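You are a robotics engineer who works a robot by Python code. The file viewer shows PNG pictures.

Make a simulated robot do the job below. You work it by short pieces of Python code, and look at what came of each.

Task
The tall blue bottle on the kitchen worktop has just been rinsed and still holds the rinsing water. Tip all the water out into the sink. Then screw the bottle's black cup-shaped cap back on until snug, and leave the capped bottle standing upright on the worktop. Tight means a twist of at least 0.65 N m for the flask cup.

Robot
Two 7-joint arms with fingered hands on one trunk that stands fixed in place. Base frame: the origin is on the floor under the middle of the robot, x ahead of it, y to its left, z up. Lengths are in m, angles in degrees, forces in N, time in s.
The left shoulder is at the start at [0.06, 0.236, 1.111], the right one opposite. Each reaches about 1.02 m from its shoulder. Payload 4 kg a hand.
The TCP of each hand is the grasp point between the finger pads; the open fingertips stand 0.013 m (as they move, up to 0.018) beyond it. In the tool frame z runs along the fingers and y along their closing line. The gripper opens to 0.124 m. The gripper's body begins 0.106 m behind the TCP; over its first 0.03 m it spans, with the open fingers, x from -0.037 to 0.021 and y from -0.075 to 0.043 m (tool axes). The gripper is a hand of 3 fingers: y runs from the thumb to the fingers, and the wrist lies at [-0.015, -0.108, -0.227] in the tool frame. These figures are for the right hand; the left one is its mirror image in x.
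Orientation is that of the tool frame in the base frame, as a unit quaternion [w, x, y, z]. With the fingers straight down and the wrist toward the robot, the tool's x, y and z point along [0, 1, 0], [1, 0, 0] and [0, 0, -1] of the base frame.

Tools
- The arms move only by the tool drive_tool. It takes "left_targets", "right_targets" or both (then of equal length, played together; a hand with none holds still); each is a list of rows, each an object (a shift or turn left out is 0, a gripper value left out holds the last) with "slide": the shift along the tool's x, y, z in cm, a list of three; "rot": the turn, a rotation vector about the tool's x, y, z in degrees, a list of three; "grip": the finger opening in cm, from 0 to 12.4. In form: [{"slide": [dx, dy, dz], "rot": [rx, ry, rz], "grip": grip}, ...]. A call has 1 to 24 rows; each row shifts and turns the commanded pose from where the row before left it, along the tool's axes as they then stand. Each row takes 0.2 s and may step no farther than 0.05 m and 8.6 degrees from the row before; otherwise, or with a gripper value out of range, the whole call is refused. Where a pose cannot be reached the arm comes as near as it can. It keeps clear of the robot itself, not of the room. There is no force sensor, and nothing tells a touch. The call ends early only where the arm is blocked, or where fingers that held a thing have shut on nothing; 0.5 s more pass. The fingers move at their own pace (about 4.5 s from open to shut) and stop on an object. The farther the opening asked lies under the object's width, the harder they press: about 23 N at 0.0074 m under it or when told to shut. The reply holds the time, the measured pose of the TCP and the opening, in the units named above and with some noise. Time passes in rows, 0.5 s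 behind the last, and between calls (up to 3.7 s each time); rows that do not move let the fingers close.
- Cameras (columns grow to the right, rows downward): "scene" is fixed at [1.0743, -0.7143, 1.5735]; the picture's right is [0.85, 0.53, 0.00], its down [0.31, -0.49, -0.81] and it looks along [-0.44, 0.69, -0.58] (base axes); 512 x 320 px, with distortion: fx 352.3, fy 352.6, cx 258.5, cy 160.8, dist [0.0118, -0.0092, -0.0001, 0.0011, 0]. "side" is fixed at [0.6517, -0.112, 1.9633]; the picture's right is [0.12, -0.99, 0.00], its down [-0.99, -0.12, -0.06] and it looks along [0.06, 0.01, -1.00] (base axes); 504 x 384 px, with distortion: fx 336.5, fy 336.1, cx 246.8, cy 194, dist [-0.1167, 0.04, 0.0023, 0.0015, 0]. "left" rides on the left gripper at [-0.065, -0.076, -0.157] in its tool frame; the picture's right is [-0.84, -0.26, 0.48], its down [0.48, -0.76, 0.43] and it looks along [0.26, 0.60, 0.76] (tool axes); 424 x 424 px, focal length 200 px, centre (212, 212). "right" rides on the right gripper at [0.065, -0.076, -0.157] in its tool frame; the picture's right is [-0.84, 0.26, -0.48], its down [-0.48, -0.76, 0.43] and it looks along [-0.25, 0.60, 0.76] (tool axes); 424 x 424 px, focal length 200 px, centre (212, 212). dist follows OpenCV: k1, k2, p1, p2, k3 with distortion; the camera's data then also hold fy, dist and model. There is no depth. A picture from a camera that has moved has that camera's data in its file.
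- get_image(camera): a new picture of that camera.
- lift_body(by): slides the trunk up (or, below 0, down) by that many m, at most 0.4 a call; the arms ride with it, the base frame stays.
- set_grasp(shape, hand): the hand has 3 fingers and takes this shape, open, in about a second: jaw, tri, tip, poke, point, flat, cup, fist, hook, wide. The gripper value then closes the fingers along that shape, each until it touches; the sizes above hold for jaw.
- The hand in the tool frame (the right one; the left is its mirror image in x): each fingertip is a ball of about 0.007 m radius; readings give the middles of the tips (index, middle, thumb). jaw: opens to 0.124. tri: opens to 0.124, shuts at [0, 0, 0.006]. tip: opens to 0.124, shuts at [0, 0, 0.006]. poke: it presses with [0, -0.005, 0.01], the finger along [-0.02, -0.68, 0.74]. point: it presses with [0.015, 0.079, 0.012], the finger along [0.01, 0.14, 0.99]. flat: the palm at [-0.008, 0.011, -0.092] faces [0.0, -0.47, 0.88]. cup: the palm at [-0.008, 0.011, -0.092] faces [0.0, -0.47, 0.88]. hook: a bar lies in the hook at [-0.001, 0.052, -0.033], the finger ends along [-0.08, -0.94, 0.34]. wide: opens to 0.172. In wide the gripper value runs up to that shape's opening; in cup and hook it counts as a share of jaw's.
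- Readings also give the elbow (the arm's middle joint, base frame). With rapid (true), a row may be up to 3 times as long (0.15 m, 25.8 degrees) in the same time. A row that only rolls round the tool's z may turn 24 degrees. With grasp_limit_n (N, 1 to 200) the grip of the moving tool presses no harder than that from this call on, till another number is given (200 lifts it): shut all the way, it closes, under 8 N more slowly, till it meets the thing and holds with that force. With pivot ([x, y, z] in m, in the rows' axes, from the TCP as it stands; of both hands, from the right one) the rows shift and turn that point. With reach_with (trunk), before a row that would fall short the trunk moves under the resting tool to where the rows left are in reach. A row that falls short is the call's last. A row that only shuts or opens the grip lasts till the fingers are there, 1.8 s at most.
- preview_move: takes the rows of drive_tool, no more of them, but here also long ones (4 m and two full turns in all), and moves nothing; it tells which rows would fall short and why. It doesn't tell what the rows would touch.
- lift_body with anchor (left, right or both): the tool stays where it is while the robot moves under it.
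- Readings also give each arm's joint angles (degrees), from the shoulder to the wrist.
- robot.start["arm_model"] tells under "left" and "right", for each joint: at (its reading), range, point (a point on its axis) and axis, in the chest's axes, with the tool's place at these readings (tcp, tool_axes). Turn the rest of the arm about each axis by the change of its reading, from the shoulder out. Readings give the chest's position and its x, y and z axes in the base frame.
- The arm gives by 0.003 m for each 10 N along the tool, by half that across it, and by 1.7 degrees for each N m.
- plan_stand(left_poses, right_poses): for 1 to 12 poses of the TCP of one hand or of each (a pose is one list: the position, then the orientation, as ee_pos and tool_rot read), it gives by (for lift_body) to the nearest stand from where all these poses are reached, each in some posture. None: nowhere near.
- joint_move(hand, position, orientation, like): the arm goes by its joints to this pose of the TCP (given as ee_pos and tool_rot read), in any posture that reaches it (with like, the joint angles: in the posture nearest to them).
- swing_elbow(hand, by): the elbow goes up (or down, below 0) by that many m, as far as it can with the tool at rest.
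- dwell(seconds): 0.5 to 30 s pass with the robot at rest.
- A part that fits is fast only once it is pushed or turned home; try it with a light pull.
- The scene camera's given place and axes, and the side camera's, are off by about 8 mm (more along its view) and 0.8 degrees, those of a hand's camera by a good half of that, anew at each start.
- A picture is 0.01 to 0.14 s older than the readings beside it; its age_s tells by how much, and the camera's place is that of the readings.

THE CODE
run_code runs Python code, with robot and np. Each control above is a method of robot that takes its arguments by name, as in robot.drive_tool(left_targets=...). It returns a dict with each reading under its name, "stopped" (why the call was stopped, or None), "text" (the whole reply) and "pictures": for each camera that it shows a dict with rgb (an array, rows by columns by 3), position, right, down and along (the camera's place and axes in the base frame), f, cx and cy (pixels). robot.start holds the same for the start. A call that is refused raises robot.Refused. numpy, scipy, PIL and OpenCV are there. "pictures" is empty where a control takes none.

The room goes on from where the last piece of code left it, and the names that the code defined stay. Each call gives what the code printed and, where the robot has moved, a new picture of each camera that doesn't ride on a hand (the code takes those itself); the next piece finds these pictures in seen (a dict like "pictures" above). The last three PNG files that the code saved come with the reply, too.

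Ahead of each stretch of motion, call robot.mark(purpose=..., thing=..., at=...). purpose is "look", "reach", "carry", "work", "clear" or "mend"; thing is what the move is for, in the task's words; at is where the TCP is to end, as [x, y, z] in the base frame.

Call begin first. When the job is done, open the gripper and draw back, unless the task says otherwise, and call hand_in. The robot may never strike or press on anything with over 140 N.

Request:
begin()

```text
The code runs in /workdir/runs/start0.
time: 0.0
left_ee_pos: [0.5178, 0.0635, 1.2774]
left_tool_rot: [0.0, 0.707, 0.707, -0.001]
left_opening: 0.1238
left_shape: jaw
left_fingertips: [[-0.0084, 0.0693, 0.0046], [0.0095, 0.07, 0.0048], [0.0007, -0.0682, 0.0028]]
left_joint angles: [-38.8, 6.2, 0.2, 101.3, -43.4, 59.5, 50.7]
left_elbow: [0.1244, 0.3233, 1.4989]
right_ee_pos: [0.4486, -0.325, 1.2808]
right_tool_rot: [0.0, 0.707, 0.707, -0.001]
right_opening: 0.1235
right_shape: jaw
right_fingertips: [[0.0075, 0.0692, 0.0047], [-0.009, 0.069, 0.0057], [0.0005, -0.0688, 0.0017]]
right_joint angles: [-0.2, -18.8, 5.4, 111.6, -22.7, 52.3, 7.5]
right_elbow: [-0.0306, -0.3634, 1.4795]
trunk travel left (down, up): [-0.474, 0.116]
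chest position: [0.0009, -0.0005, 1.1112]
chest axes: [[1.0, 0.0, -0.0008], [0.0, 1.0, 0.0004], [0.0008, -0.0004, 1.0]]
at 0 s; pictures: scene, side
```

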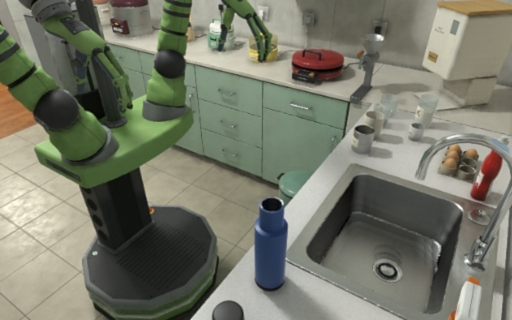

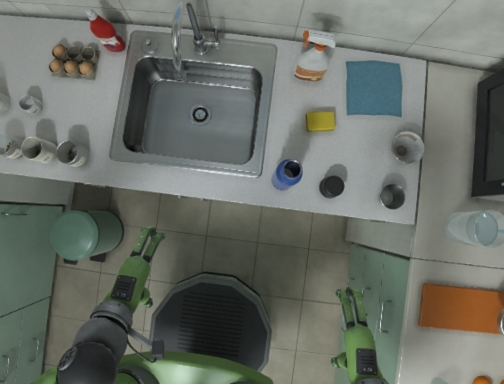

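```python
from PIL import Image
import cv2, json
print(robot.start.keys())
for k,v in robot.start.items():
    if k not in('pictures','text'): print(k,v)
for c,p in robot.start['pictures'].items():
    print(c,{k:(v if k!='rgb' else v.shape) for k,v in p.items()})
def save(p,name,s=3,box=None):
    im=Image.fromarray(p['rgb'] if isinstance(p,dict) else p)
    if box: im=im.crop(box)
    im.resize((int(im.width*s),int(im.height*s)),Image.BICUBIC).save(name)
save(robot.start['pictures']['scene'],'scene.png')
save(robot.start['pictures']['side'],'side.png')
```

```text
dict_keys(['stopped', 'text', 'time', 'left_ee_pos', 'left_tool_rot', 'left_opening', 'left_shape', 'left_fingertips', 'left_joint angles', 'left_elbow', 'right_ee_pos', 'right_tool_rot', 'right_opening', 'right_shape', 'right_fingertips', 'right_joint angles', 'right_elbow', 'trunk travel left (down, up)', 'chest position', 'chest axes', 'pictures', 'arm_model'])
stopped None
time 0.0
left_ee_pos [0.5178, 0.0635, 1.2774]
left_tool_rot [0.0, 0.707, 0.707, -0.001]
left_opening 0.1238
left_shape jaw
left_fingertips [[-0.0084, 0.0693, 0.0046], [0.0095, 0.07, 0.0048], [0.0007, -0.0682, 0.0028]]
left_joint angles [-38.8, 6.2, 0.2, 101.3, -43.4, 59.5, 50.7]
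left_elbow [0.1244, 0.3233, 1.4989]
right_ee_pos [0.4486, -0.325, 1.2808]
right_tool_rot [0.0, 0.707, 0.707, -0.001]
right_opening 0.1235
right_shape jaw
right_fingertips [[0.0075, 0.0692, 0.0047], [-0.009, 0.069, 0.0057], [0.0005, -0.0688, 0.0017]]
right_joint angles [-0.2, -18.8, 5.4, 111.6, -22.7, 52.3, 7.5]
right_elbow [-0.0306, -0.3634, 1.4795]
trunk travel left (down, up) [-0.474, 0.116]
chest position [0.0009, -0.0005, 1.1112]
chest axes [[1.0, 0.0, -0.0008], [0.0, 1.0, 0.0004], [0.0008, -0.0004, 1.0]]
arm_model {'left': {'at': [-38.77, 6.2, 0.2, 101.31, -43.37, 59.49, 50.69], 'range': [[-129.0, 129.0], [-84.0, 118.0], [-147.0, 147.0], [2.0, 147.0], [-164.0, 164.0], [-115.0, 115.0], [-172.0, 172.0]], 'point': [[0.0592, 0.177, -0.1614], [0.0591, 0.2361, 0.0002], [0.069, 0.2692, 0.1144], [0.1225, 0.322, 0.3852], [0.2198, 0.2487, 0.4139], [0.4071, 0.0803, 0.3947], [0.4493, 0.0803, 0.3389]], 'axis': [[-0.0008, 0.3433, 0.9392], [0.6264, 0.7323, -0.2671], [-0.0833, -0.2778, -0.957], [0.6291, 0.7301, -0.2667], [-0.7415, 0.6666, 0.0759], [0.6175, 0.6338, 0.4659], [-0.6026, 0.0004, 0.7981]], 'slides': [False, False, False, False, False, False, False], 'tcp': [0.5149, 0.0651, 0.1681], 'tool_axes': [[0.0, 1.0, -0.0005], [1.0, 0.0, 0.0009], [0.0009, -0.0005, -1.0]]}, 'right': {'at': [-0.18, -18.79, 5.44, 111.57, -22.7, 52.35, 7.47], 'range': [[-129.0, 129.0], [-84.0, 118.0], [-147.0, 147.0], [2.0, 147.0], [-164.0, 164.0], [-115.0, 115.0], [-172.0, 172.0]], 'point': [[0.0592, -0.1762, -0.1612], [0.0591, -0.2351, 0.0004], [0.0206, -0.2739, 0.1065], [-0.0323, -0.3651, 0.367], [0.0877, -0.365, 0.4026], [0.3389, -0.3391, 0.3989], [0.3811, -0.3391, 0.343]], 'axis': [[0.0008, 0.3425, -0.9395], [-0.0035, 0.9395, 0.3425], [-0.3229, -0.3252, 0.8888], [-0.0932, 0.9455, 0.3121], [0.9946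, 0.1028, -0.0146], [-0.1037, 0.9915, -0.0787], [0.6025, -0.0003, -0.7981]], 'slides': [False, False, False, False, False, False, False], 'tcp': [0.4467, -0.3241, 0.1722], 'tool_axes': [[0.0, 1.0, -0.0004], [1.0, 0.0, 0.0009], [0.0009, -0.0004, -1.0]]}}
scene {'position': array([ 1.0743, -0.7143,  1.5735]), 'right': array([0.8452, 0.5345, 0.    ]), 'down': array([ 0.3102, -0.4905, -0.8143]), 'along': array([-0.4353,  0.6882, -0.5804]), 'f': 352.3, 'cx': 258.5, 'cy': 160.8, 'fy': 352.6, 'dist': array([ 0.0118, -0.0092, -0.0001,  0.0011,  0.    ]), 'model': 'radial', 'age_s': 0.049, 'rgb': (320, 512, 3)}
right {'position': array([ 0.3731, -0.261 ,  1.4379]), 'right': array([ 0.2573, -0.8372,  0.4826]), 'down': array([-0.7604, -0.4836, -0.4334]), 'along': array([ 0.5963, -0.2555, -0.7611]), 'f': 200.4, 'cx': 212.0, 'cy': 212.0, 'age_s': 0.041, 'rgb': (424, 424, 3)}
left {'position': array([ 4.4180e-01, -2.0000e-04,  1.4361e+00]), 'right': array([-0.2566, -0.8375, -0.4824]), 'down': array([-0.7599,  0.4833, -0.4348]), 'along': array([ 0.5973,  0.2549, -0.7604]), 'f': 200.4, 'cx': 212.0, 'cy': 212.0, 'age_s': 0.031, 'rgb': (424, 424, 3)}
side {'position': array([ 0.6517, -0.112 ,  1.9633]), 'right': array([ 0.1236, -0.9923,  0.    ]), 'down': array([-0.9903, -0.1234, -0.064 ]), 'along': array([ 0.0635,  0.0079, -0.9979]), 'f': 336.5, 'cx': 246.8, 'cy': 194.0, 'fy': 336.1, 'dist': array([-0.1167,  0.04  ,  0.0023,  0.0015,  0.    ]), 'model': 'radial', 'age_s': 0.026, 'rgb': (384, 504, 3)}
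at 0 s; pictures: scene.png, side.png
```

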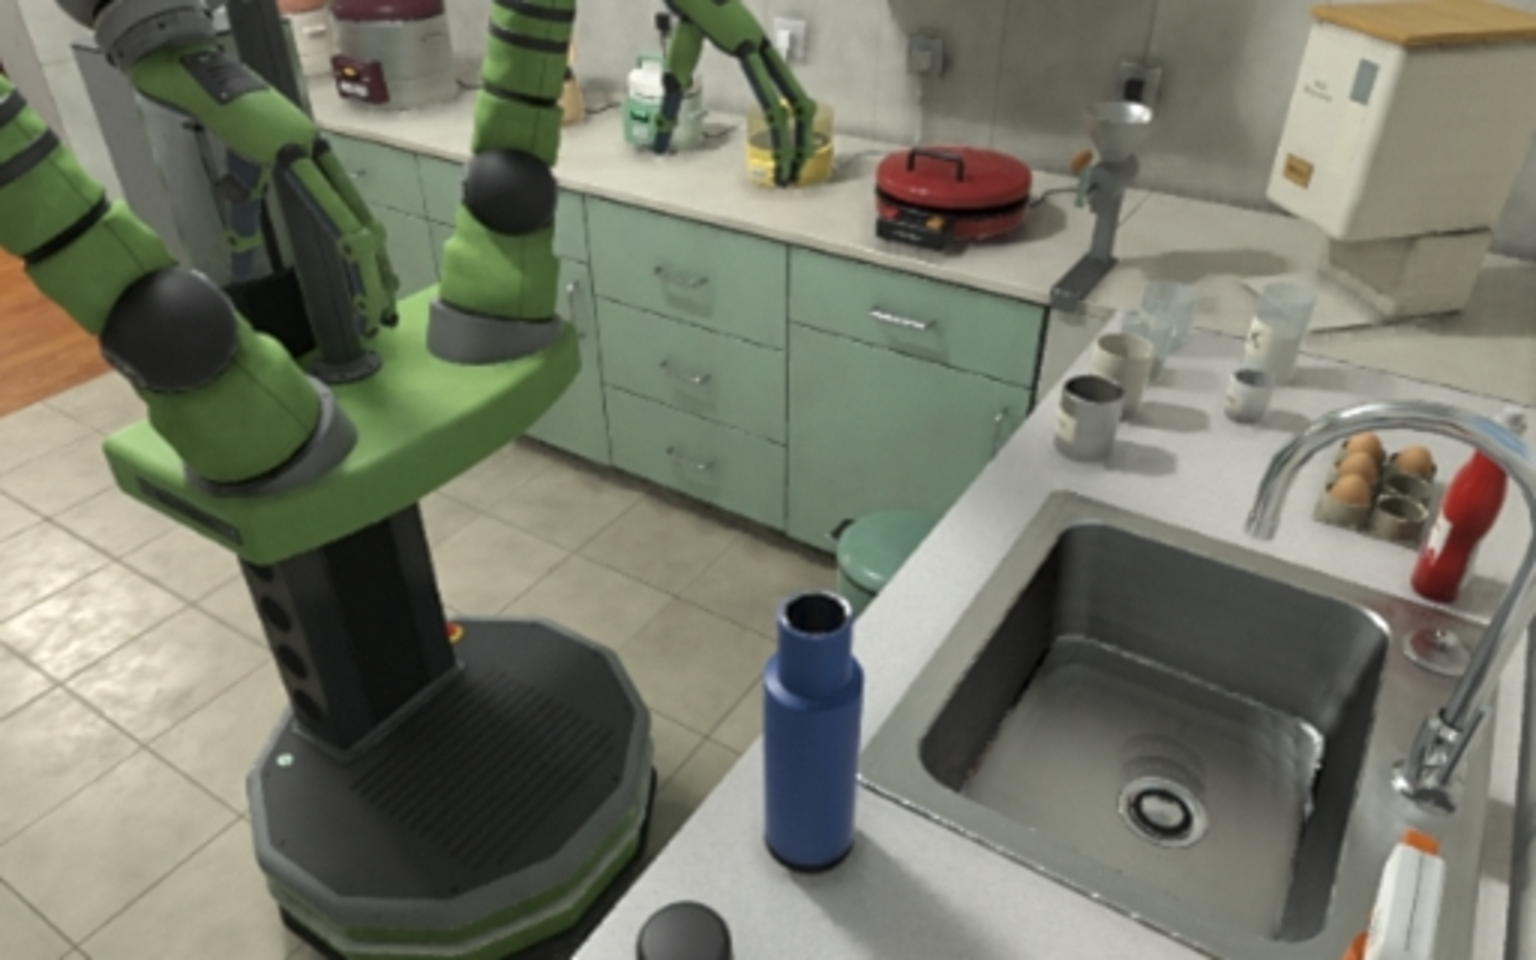

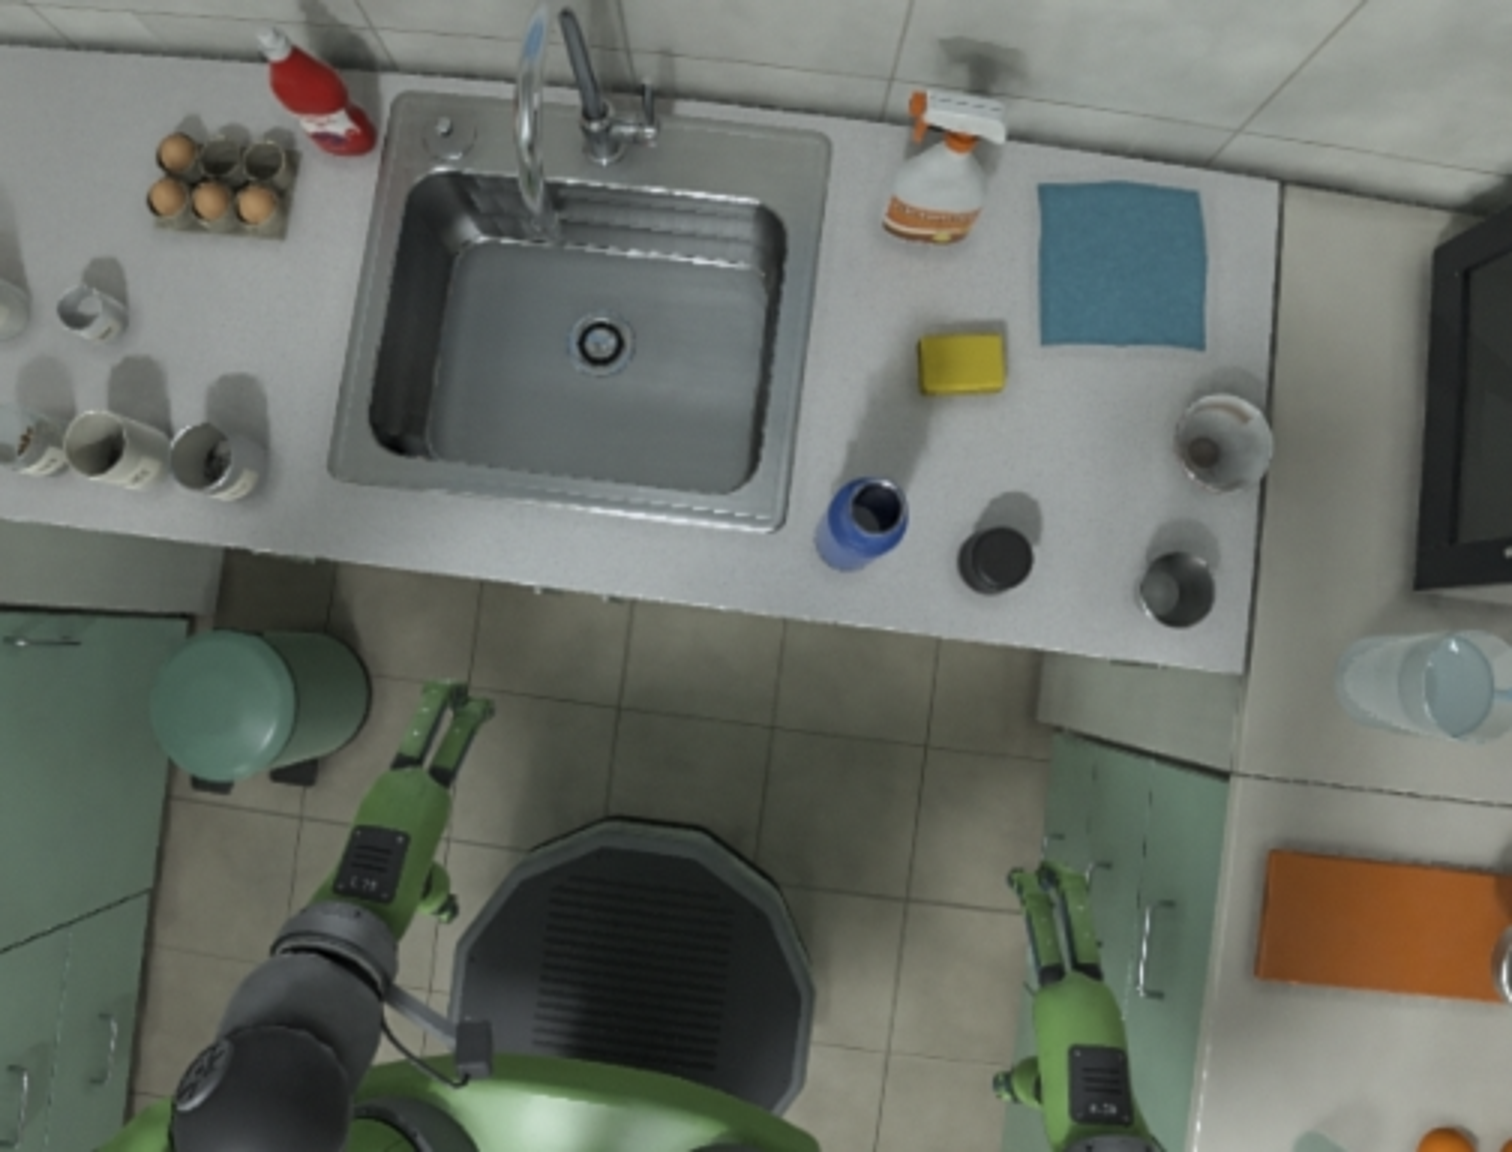

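```python
P0=robot.start['pictures']
save(P0['left'],'left.png',3)
save(P0['right'],'right.png',3)
```

```text
at 0 s; pictures: left.png, right.png
```

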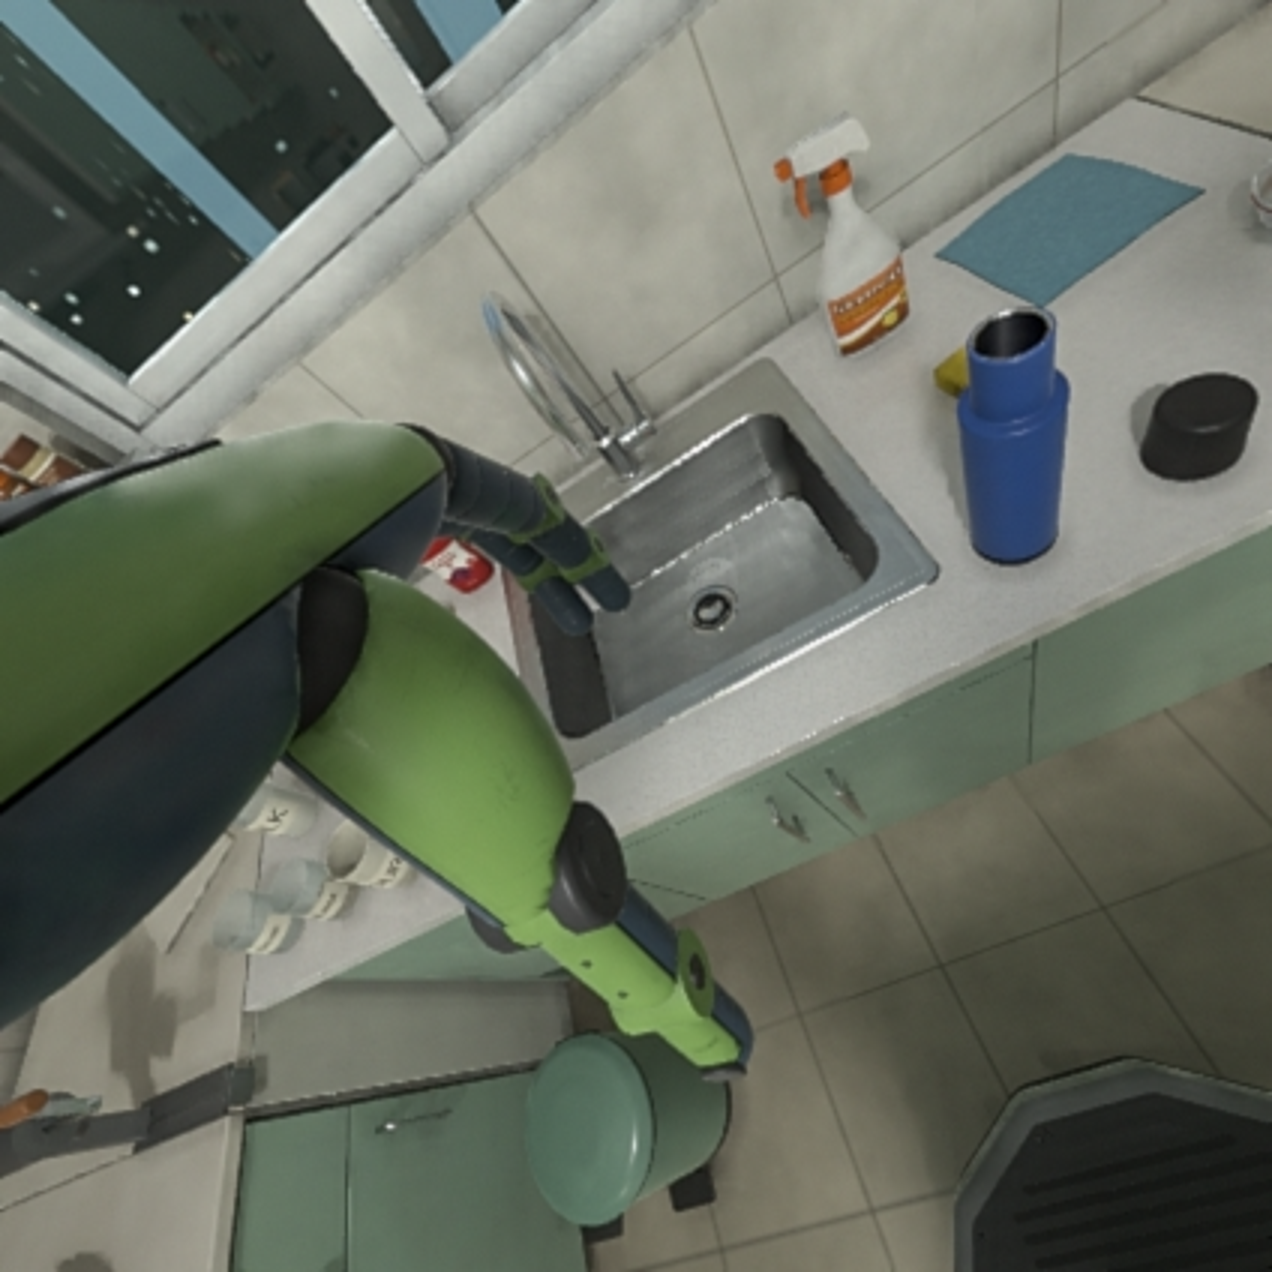

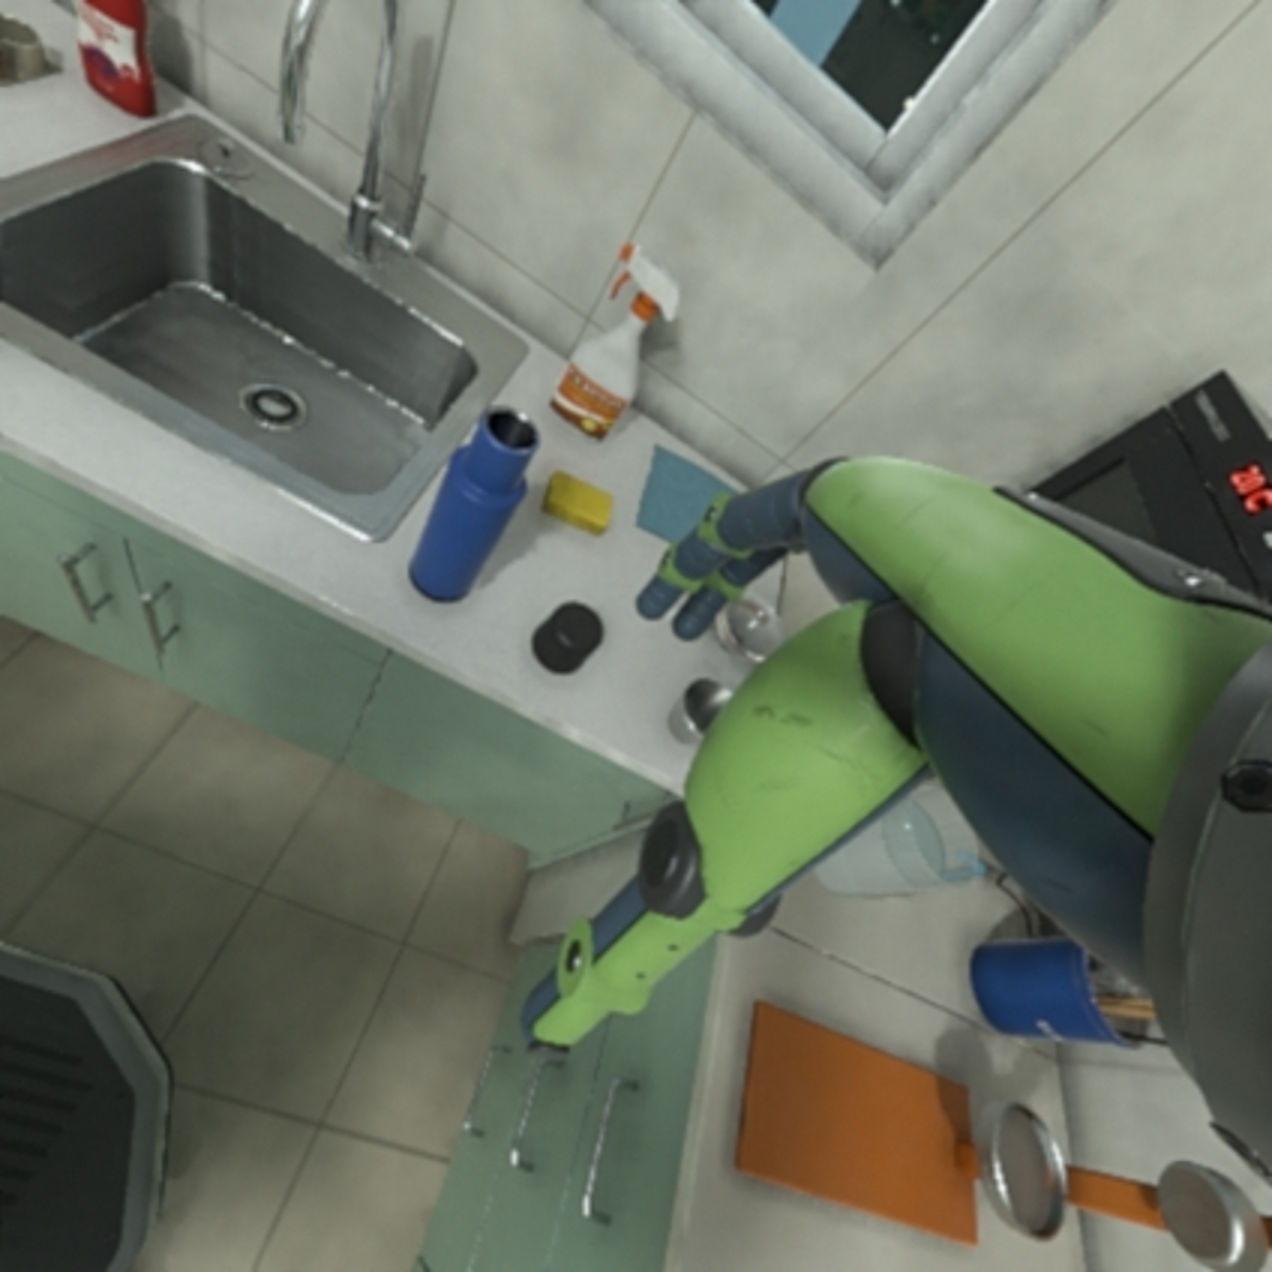

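```python
def grab(c,n=6):
    ps=[]
    for i in range(n):
        r=robot.get_image(camera=c); ps.append(r['pictures'][c])
    p=dict(ps[-1]); p['rgb']=np.mean([q['rgb'].astype(float) for q in ps],0).round().astype(np.uint8)
    for k in('position','right','down','along'): p[k]=np.mean([q[k] for q in ps],0)
    return p
A={c:grab(c) for c in('scene','side','left','right')}
def Kd(p):
    K=np.array([[p['f'],0,p['cx']],[0,p.get('fy',p['f']),p['cy']],[0,0,1.]]); return K,np.array(p.get('dist',np.zeros(5)),float)
def Rc(p):
    M=np.array([p['right'],p['down'],p['along']]).T
    u,s,vt=np.linalg.svd(M); return u@vt
def ray(p,uv):
    K,d=Kd(p); n=cv2.undistortPointsIter(np.array([[uv]],float),K,d,None,None,(3,50,1e-9))[0,0]
    v=Rc(p)@np.array([n[0],n[1],1]); return np.array(p['position']),v/np.linalg.norm(v)
def proj(p,X):
    K,d=Kd(p); X=np.atleast_2d(X); Xc=(X-p['position'])@Rc(p)
    return cv2.projectPoints(Xc,np.zeros(3),np.zeros(3),K,d)[0][:,0]
def onz(p,uv,z):
    o,v=ray(p,uv); return o+v*(z-o[2])/v[2]
def tri(obs):
    M=np.zeros((3,3));b=np.zeros(3)
    for p,uv in obs:
        o,v=ray(p,uv); Q=np.eye(3)-np.outer(v,v); M+=Q;b+=Q@o
    X=np.linalg.solve(M,b); return X,[ (proj(p,X)[0]-uv).round(1) for p,uv in obs]
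from PIL import ImageDraw
def crop(p,box,s,grid=10,pts=None,lines=None):
    im=Image.fromarray(p['rgb']).crop(box); im=im.resize((im.width*s,im.height*s),Image.BICUBIC)
    d=ImageDraw.Draw(im)
    f=lambda u,v:((u-box[0]+.5)*s,(v-box[1]+.5)*s)
    if grid:
        for u in range(-(-box[0]//grid)*grid,box[2],grid):
            x=f(u,0)[0]; d.line([(x,0),(x,6)],fill='red'); d.text((x+2,6),str(u),fill='red')
            for v in range(-(-box[1]//grid)*grid,box[3],grid):
                x,y=f(u,v); d.ellipse([x-1,y-1,x+1,y+1],fill='red')
        for v in range(-(-box[1]//grid)*grid,box[3],grid):
            y=f(0,v)[1]; d.line([(0,y),(6,y)],fill='red'); d.text((8,y-5),str(v),fill='red')
    if lines is not None:
        for L in lines: d.line([f(*q) for q in L],fill='yellow')
    if pts is not None:
        for q in pts:
            x,y=f(*q); d.ellipse([x-2,y-2,x+2,y+2],fill='lime')
    return im
def hcat(ims):
    o=Image.new('RGB',(sum(i.width for i in ims),max(i.height for i in ims)));x=0
    for i in ims:o.paste(i,(x,0));x+=i.width
    return o
crop(A['scene'],(200,185,330,320),9).save('a.png')
crop(A['side'],(245,100,365,210),10).save('b.png')
hcat([crop(A['left'],(295,85,424,205),7),crop(A['right'],(110,120,220,240),7)]).save('c.png')
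print(robot.get_image(camera='side')['text'])
```

```text
taken
at 0 s; pictures: a.png, b.png, c.png
```

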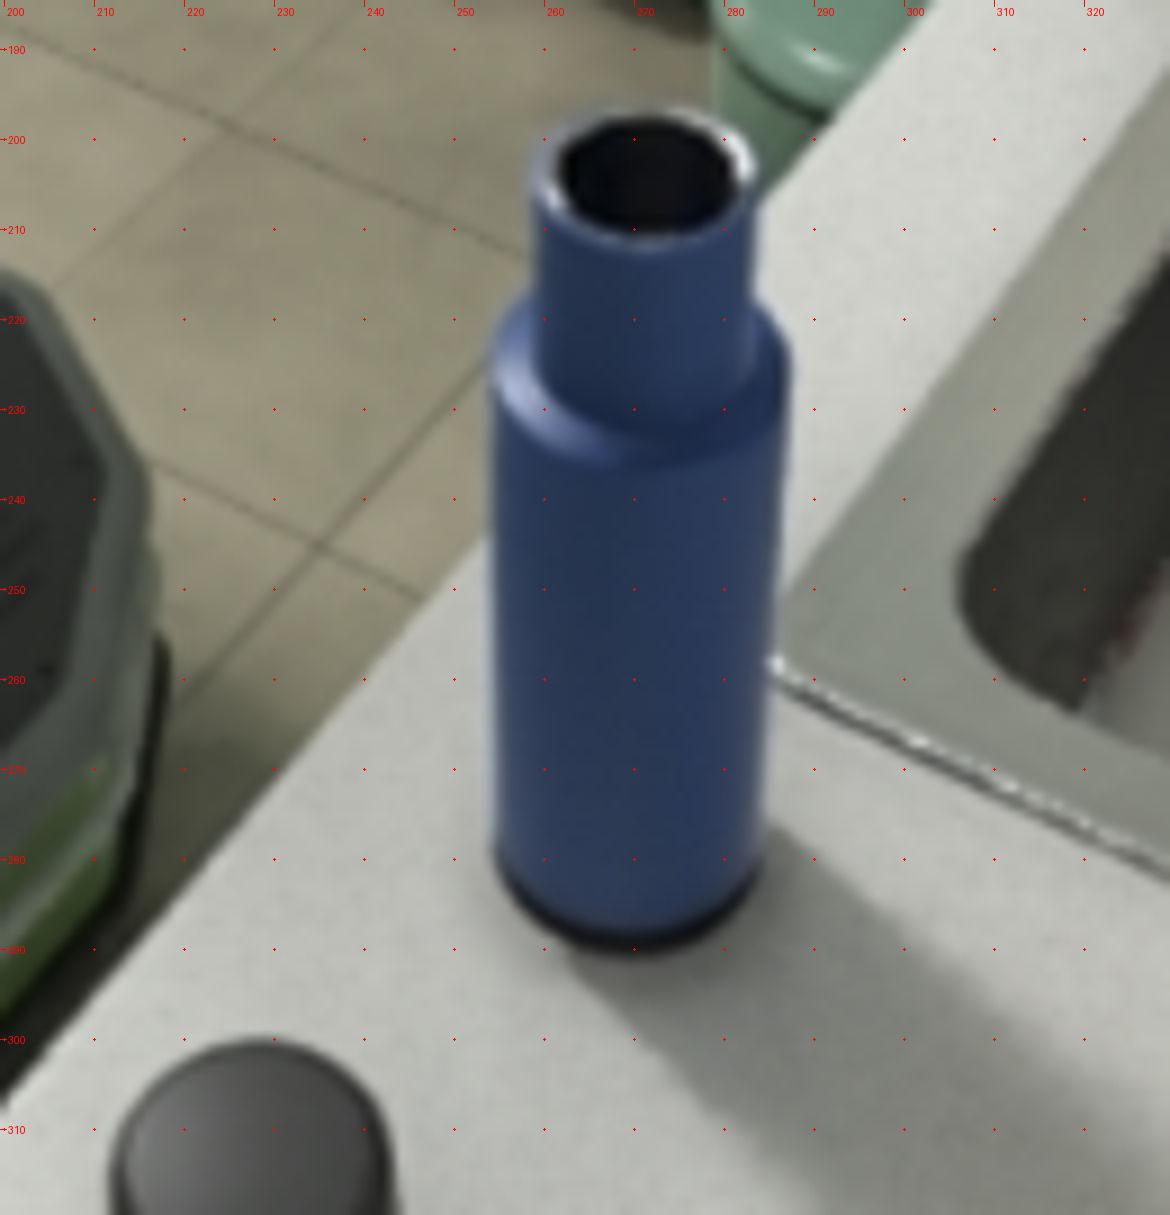

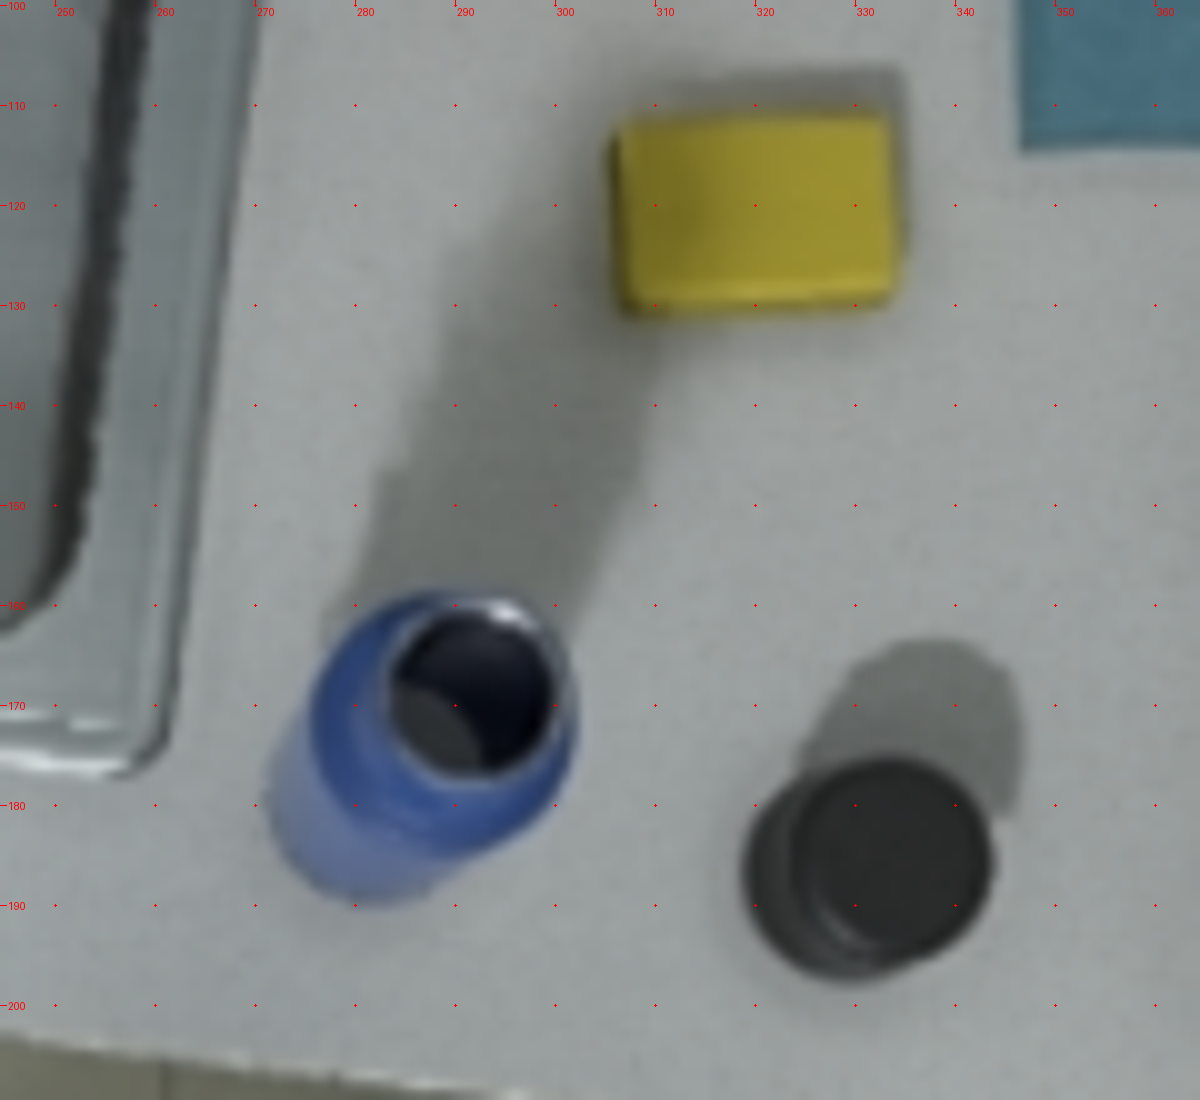

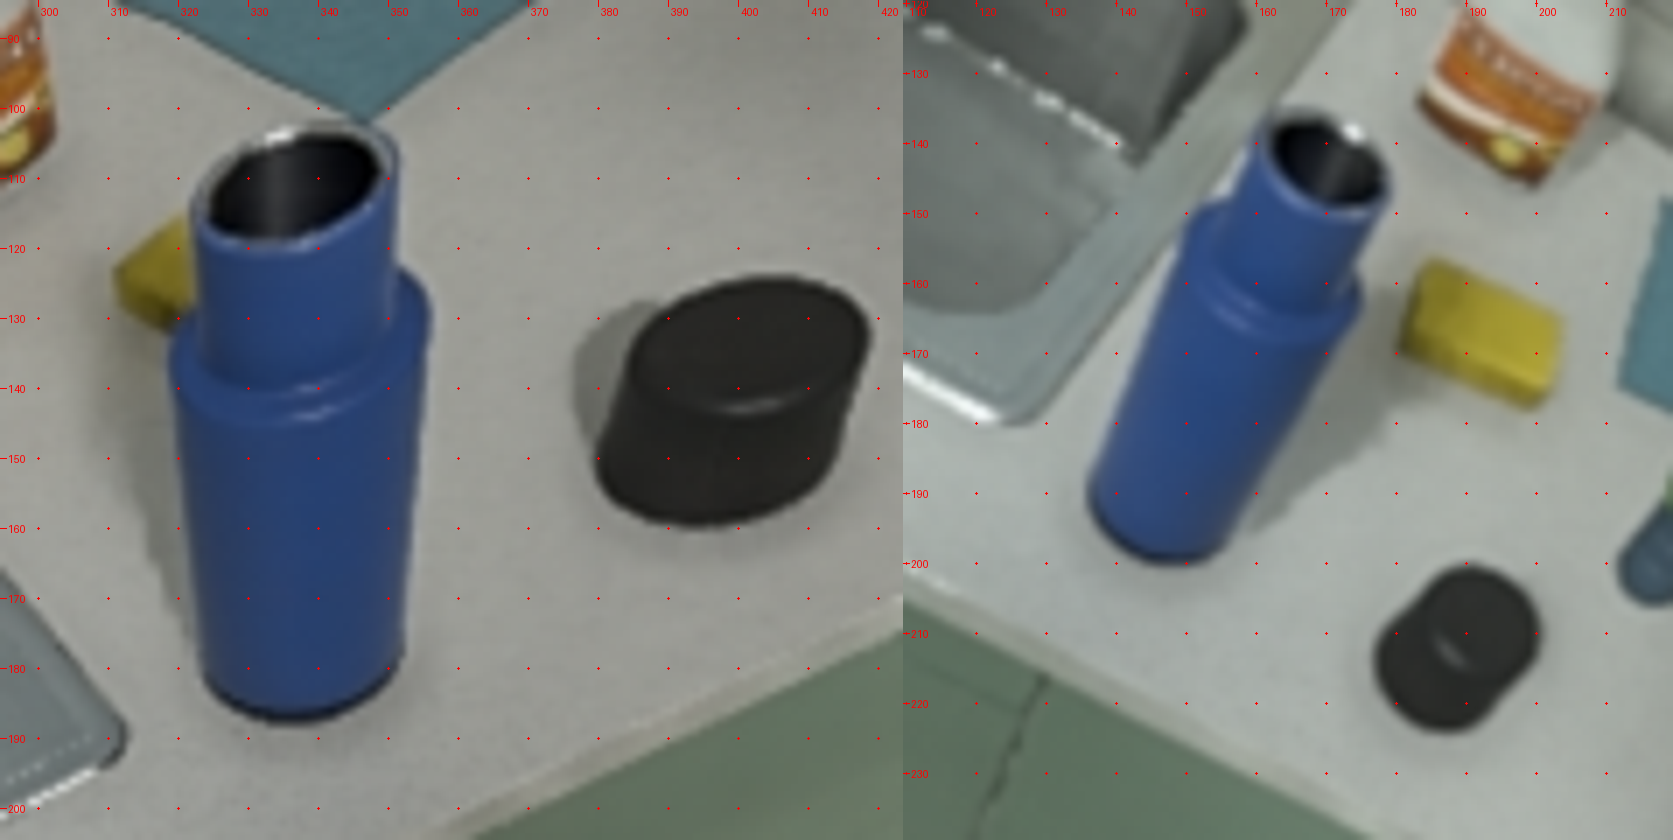

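```python
F={
'mouth':dict(scene=(271.3,204),side=(291.6,168.7),left=(336.5,111),right=(169.8,142.8)),
'captop':dict(scene=(227.3,311.8),side=(333.8,185.4),left=(401.5,133),right=(192.3,207.7)),
'drain':dict(scene=(1163/3-.5,811/3-.5),side=(600/3-.5,343/3-.5),left=(712/3-.5,608/3-.5),right=(272/3-.5,405/3-.5)),
'base':dict(scene=(269.3,279.6),side=(281.8,179.3),left=(337.5,178.5),right=(146,192)),
'sinkFR':dict(side=(260,176),left=(312.5,191),right=(125,180.3)),
'sinkBR':dict(side=(828/3-.5,135/3-.5),left=(768/3-.5,357/3-.5),right=(528/3-.5,347/3-.5)),
'sinkFL':dict(side=(331/3-.5,476/3-.5),scene=(1056/3-.5,491/3-.5)),
'spout':dict(scene=(1260/3-.5,533/3-.5),side=(533/3-.5,208/3-.5),right=(293/3-.5,140/3-.5)),
'clothFL':dict(side=(346.5,114.7),left=(347,102),right=(211.8,174.5)),
}
for k,o in F.items():
    X,e=tri([(A[c],np.array(uv)) for c,uv in o.items()]); print(k,X.round(4),dict(zip(o,e)))
```

```text
mouth [ 0.7962 -0.2195  1.0633] {'scene': array([ 0.9, -3. ]), 'side': array([ 1.3, -1.4]), 'left': array([-0.2,  3.7]), 'right': array([1.6, 0.9])}
captop [ 0.7881 -0.3838  0.8741] {'scene': array([ 0.9, -2.6]), 'side': array([ 0.6, -1.1]), 'left': array([-1.4,  2.7]), 'right': array([2. , 0.9])}
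drain [1.0402 0.1295 0.6306] {'scene': array([ 1.9, -2.8]), 'side': array([ 0.3, -0.5]), 'left': array([0.4, 1.5]), 'right': array([2.2, 1.5])}
base [ 0.7969 -0.2192  0.8025] {'scene': array([ 1. , -2.7]), 'side': array([ 0.8, -1.5]), 'left': array([-0.5,  2. ]), 'right': array([1.8, 1.5])}
sinkFR [ 0.79   -0.1377  0.8227] {'side': array([-0.7,  0.2]), 'left': array([0.3, 0.8]), 'right': array([ 1.4, -0.5])}
sinkBR [ 1.2721 -0.1378  0.8178] {'side': array([-0.2,  0.6]), 'left': array([-0.4,  1.3]), 'right': array([ 1.4, -0.5])}
sinkFL [0.7923 0.4045 0.7817] {'side': array([0.3, 0.8]), 'scene': array([ 0.9, -0.2])}
spout [1.0512 0.1379 1.0059] {'scene': array([ 5.5, -2.2]), 'side': array([3.2, 3.2]), 'right': array([-2. ,  0.3])}
clothFL [ 1.0436 -0.4122  0.8255] {'side': array([-0.7, -0. ]), 'left': array([0.3, 1. ]), 'right': array([ 1. , -0.5])}
at 0 s; pictures: none, as the robot has not moved
```

```python
from scipy.spatial.transform import Rotation as Rot
def q2R(q): return Rot.from_quat([q[1],q[2],q[3],q[0]]).as_matrix()
def R2q(R):
    q=Rot.from_matrix(R).as_quat(); return [q[3],q[0],q[1],q[2]]
def tips(r,h): return np.array(r[h+'_ee_pos'])+np.array(r[h+'_fingertips'])@q2R(r[h+'_tool_rot']).T
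S=robot.start
TL,TR=tips(S,'left'),tips(S,'right')
def ballout(p,X,r=0.007):
    v=X-p['position'];d=np.linalg.norm(v);v/=d
    a=np.cross(v,[0.3,0.2,1]);a/=np.linalg.norm(a);b=np.cross(v,a)
    t=np.linspace(0,2*np.pi,40)
    return proj(p,X+r*(np.outer(np.cos(t),a)+np.outer(np.sin(t),b)))
def cc(p,Xs,w=22,s=10):
    c=proj(p,np.mean(Xs,0))[0].round().astype(int)
    return crop(p,(c[0]-w,c[1]-w,c[0]+w,c[1]+w),s,lines=[ballout(p,X) for X in Xs])
def vcat(ims):
    o=Image.new('RGB',(max(i.width for i in ims),sum(i.height for i in ims)));y=0
    for i in ims:o.paste(i,(0,y));y+=i.height
    return o
vcat([hcat([cc(A['left'],TL[:2]),cc(A['left'],TL[2:]),cc(A['right'],TR[:2]),cc(A['right'],TR[2:])]),
hcat([cc(A['scene'],TL[:2]),cc(A['scene'],TL[2:]),cc(A['scene'],TR[:2]),cc(A['scene'],TR[2:])]),
hcat([cc(A['side'],TL[:2]),cc(A['side'],TL[2:]),cc(A['side'],TR[:2]),cc(A['side'],TR[2:])])]).save('a.png')
```

```text
at 0 s; pictures: a.png
```

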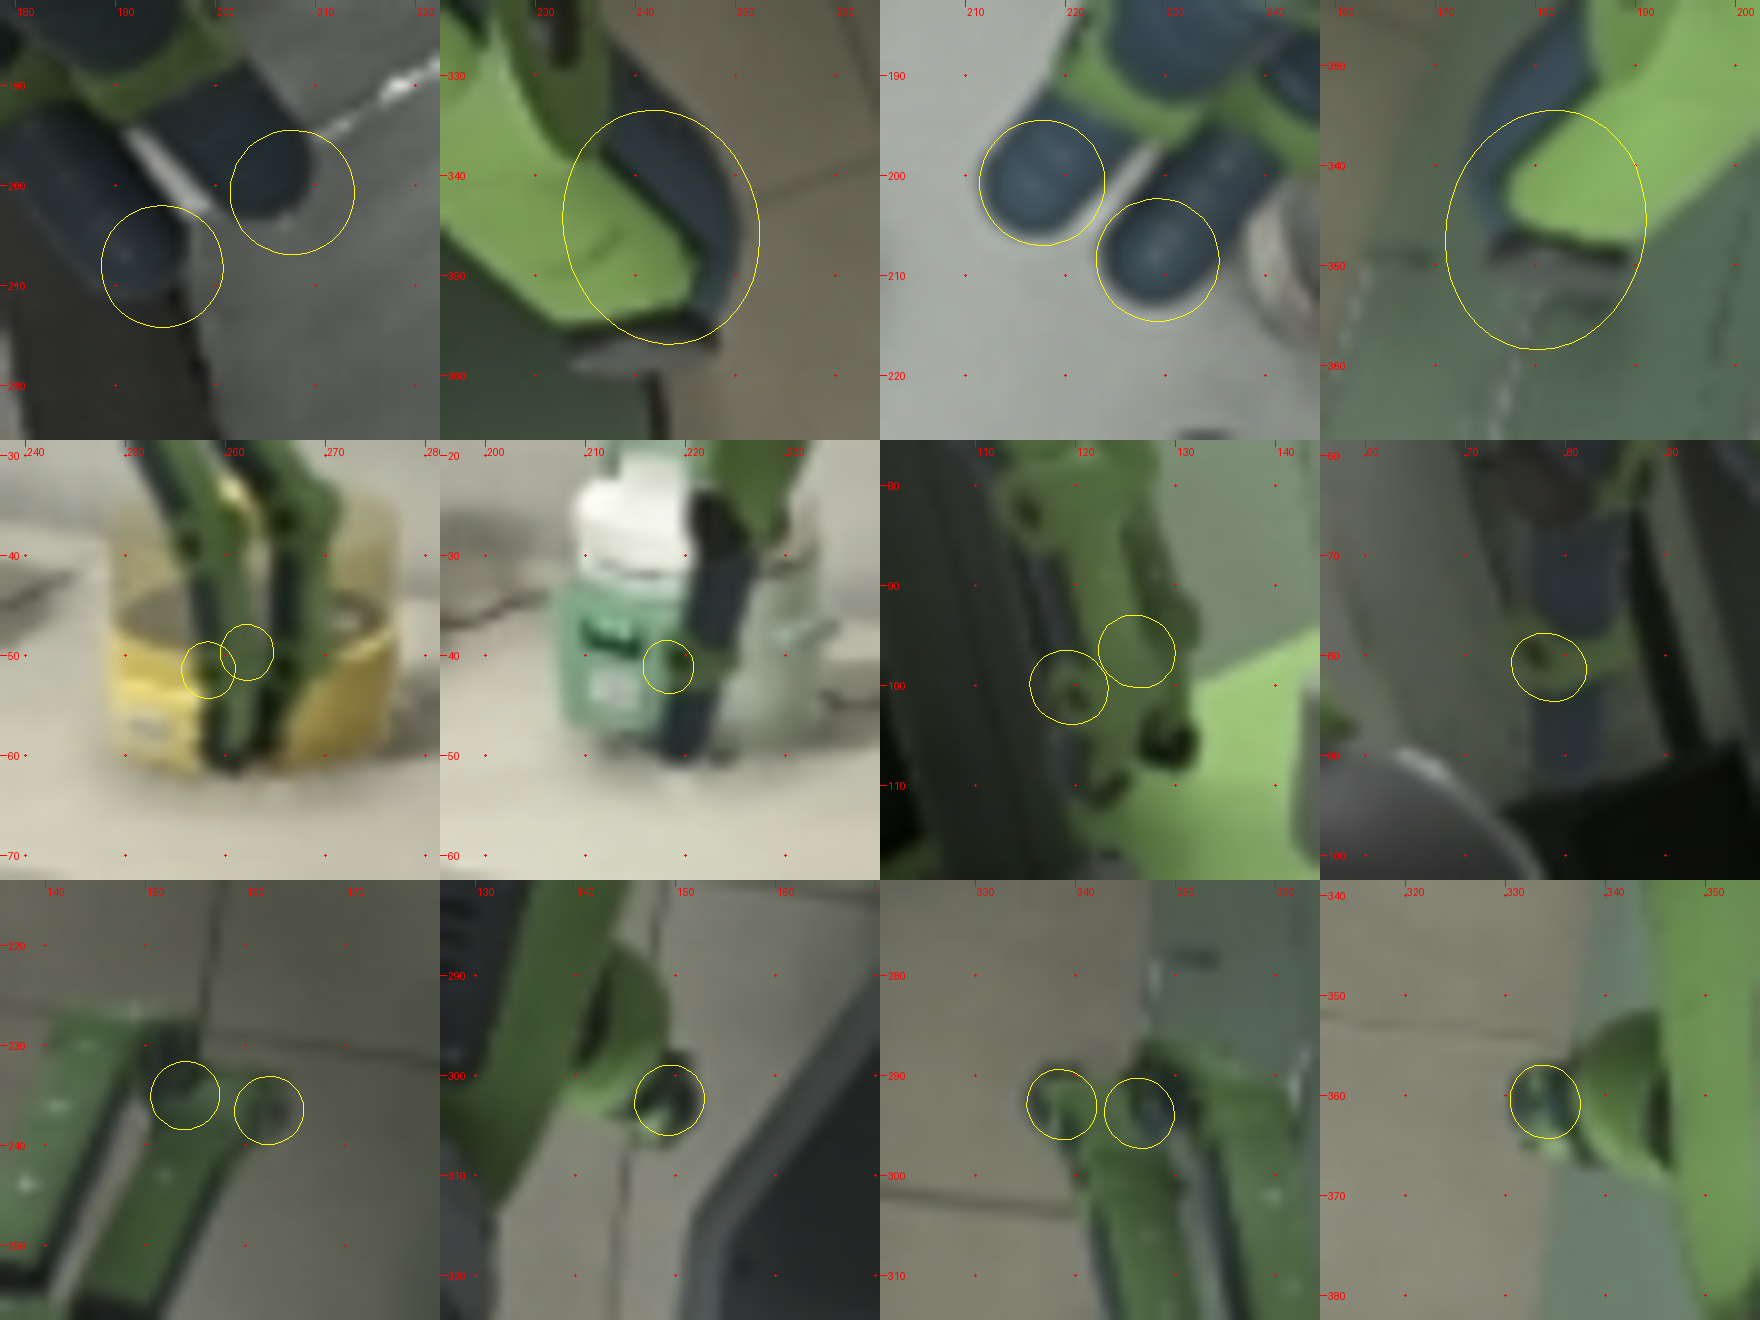

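```python
from scipy.optimize import least_squares
from scipy.ndimage import map_coordinates, gaussian_filter
CAMS=['scene','side','left','right']
def corr(p,d):
    q=dict(p); R=Rc(p); R2=R@Rot.from_rotvec(d[3:]).as_matrix()
    q['position']=np.array(p['position'])+R@d[:3]; q['right'],q['down'],q['along']=R2.T; return q
tipsL=np.array([[-0.008,0.0692,0.005],[0.009,0.0692,0.005],[0,-0.0686,0.002]]); tipsR=tipsL*[-1,1,1]
TL=np.array(S['left_ee_pos'])+tipsL@q2R(S['left_tool_rot']).T; TR=np.array(S['right_ee_pos'])+tipsR@q2R(S['right_tool_rot']).T
KN=[('left',TL[0],(204.2,198.2),.7),('left',TL[1],(191.7,206),.7),('left',TL[2],(240.5,347),3),
('right',TR[0],(216.8,200.6),.7),('right',TR[1],(228.9,208.3),.7),('right',TR[2],(183,340),3),
('scene',TL[0],(260.3,59.5),.8),('scene',TL[1],(264.3,58),1),('scene',TL[2],(221,48.8),.8),('scene',TR[0],(129.3,105.3),1),('scene',TR[1],(122,109),1),('scene',TR[2],(80,88),1.5),
('side',TL[0],(162,236.3),1),('side',TL[1],(153.3,234.5),1),('side',TL[2],(149.3,302),1),('side',TR[0],(338,292.5),1),('side',TR[1],(346.5,293),1),('side',TR[2],(334.3,360.3),1)]
FS={'mouth':.4,'captop':.5,'drain':.6,'base':1.2,'sinkFR':1,'sinkBR':1,'sinkFL':1.5,'clothFL':.6}
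names=list(FS)
X0=np.array([tri([(A[c],np.array(uv)) for c,uv in F[k].items()])[0] for k in names])
SIG={'scene':np.r_[.006,.006,.012,[np.radians(.6)]*3],'side':np.r_[.006,.006,.012,[np.radians(.6)]*3],'left':np.r_[.003,.003,.006,[np.radians(.35)]*3],'right':np.r_[.003,.003,.006,[np.radians(.35)]*3]}
def res(x):
    D=x[:24].reshape(4,6); X=x[24:].reshape(-1,3); C={c:corr(A[c],D[i]) for i,c in enumerate(CAMS)}
    r=[D[i]/SIG[c] for i,c in enumerate(CAMS)]
    for c,P,uv,s in KN: r.append((proj(C[c],P)[0]-uv)/s)
    for k,P in zip(names,X):
        for c,uv in F[k].items(): r.append((proj(C[c],P)[0]-uv)/FS[k])
    r.append((X[0,:2]-X[3,:2])/.0005); r.append([(X[4,2]-X[5,2])/.001,(X[4,2]-X[6,2])/.001,(X[4,2]-X[7,2])/.003])
    return np.concatenate(r)
sol=least_squares(res,np.r_[np.zeros(24),X0.ravel()],x_scale=.01)
D=dict(zip(CAMS,sol.x[:24].reshape(4,6))); cov=np.linalg.inv(sol.jac.T@sol.jac); sd=np.sqrt(np.diag(cov))
print(2*sol.cost,len(sol.fun)-len(sol.x))
for c in CAMS: print(c,(D[c][:3]*1e3).round(1),np.degrees(D[c][3:]).round(2))
for i,k in enumerate(names): print(k,sol.x[24+3*i:27+3*i].round(4),sd[24+3*i:27+3*i].round(4))
print(sol.fun.round(1))
C={c:corr(A[c],D[c]) for c in CAMS}
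```

```text
20.934275685562294 71
scene [-1.9 -7.9  0.8] [ 0.77 -0.16 -0.27]
side [ 1.5 -1.   2.9] [-0.24 -0.08 -0.08]
left [3.3 2.4 4.7] [-0.12  0.06  0.18]
right [-0.9 -0.4 -5.3] [-0.14  0.34  0.01]
mouth [ 0.7876 -0.216   1.0725] [0.0015 0.0011 0.0017]
captop [ 0.7798 -0.3784  0.8848] [0.002  0.0016 0.0031]
drain [1.0249 0.1253 0.6527] [0.0035 0.0033 0.0056]
base [ 0.7876 -0.216   0.817 ] [0.0016 0.0012 0.0046]
sinkFR [ 0.7876 -0.1378  0.8207] [0.0032 0.0023 0.0051]
sinkBR [ 1.2646 -0.1387  0.8206] [0.0061 0.0032 0.0052]
sinkFL [0.7843 0.3875 0.8208] [0.0045 0.0064 0.0052]
clothFL [ 1.0419 -0.4132  0.8211] [0.0042 0.0028 0.0052]
[-0.3 -1.3  0.1  1.3 -0.3 -0.5  0.2 -0.2  0.2 -0.4 -0.1 -0.1  1.1  0.8
  0.8 -0.4  0.2  0.5 -0.3 -0.1 -0.9 -0.4  1.   0.   0.2  0.2  0.2 -0.
 -0.3 -0.4 -0.1  0.3 -0.1 -0.4 -0.   0.4  0.3  0.3 -0.3 -0.1 -0.8 -0.
 -0.4 -0.3 -0.1 -0.8  0.7  0.9 -0.3 -0.6  0.4  0.1 -0.3  0.1  0.3 -0.
  0.   0.4 -0.3 -0.   0.2  0.1  0.6  0.2  0.2  0.2 -0.4 -0.6 -0.  -0.1
 -0.4 -0.1 -0.2  0.1  0.8  0.5  0.1 -0.   0.2  0.4 -0.6  0.4  0.5 -0.1
 -0.2 -0.2  0.2 -0.4 -0.1  0.1  0.1  0.4 -0.7 -0.2  0.3  0.   0.4  0.1
  0.3  0.5 -0.7 -0.2  0.3 -0.3 -0.   0.3  0.3  0.2 -0.4 -0.6  0.6 -0.3
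 -0.7  0.4 -0.  -0.   0.1 -0.  -0.1]
at 0 s; pictures: none, as the robot has not moved
```

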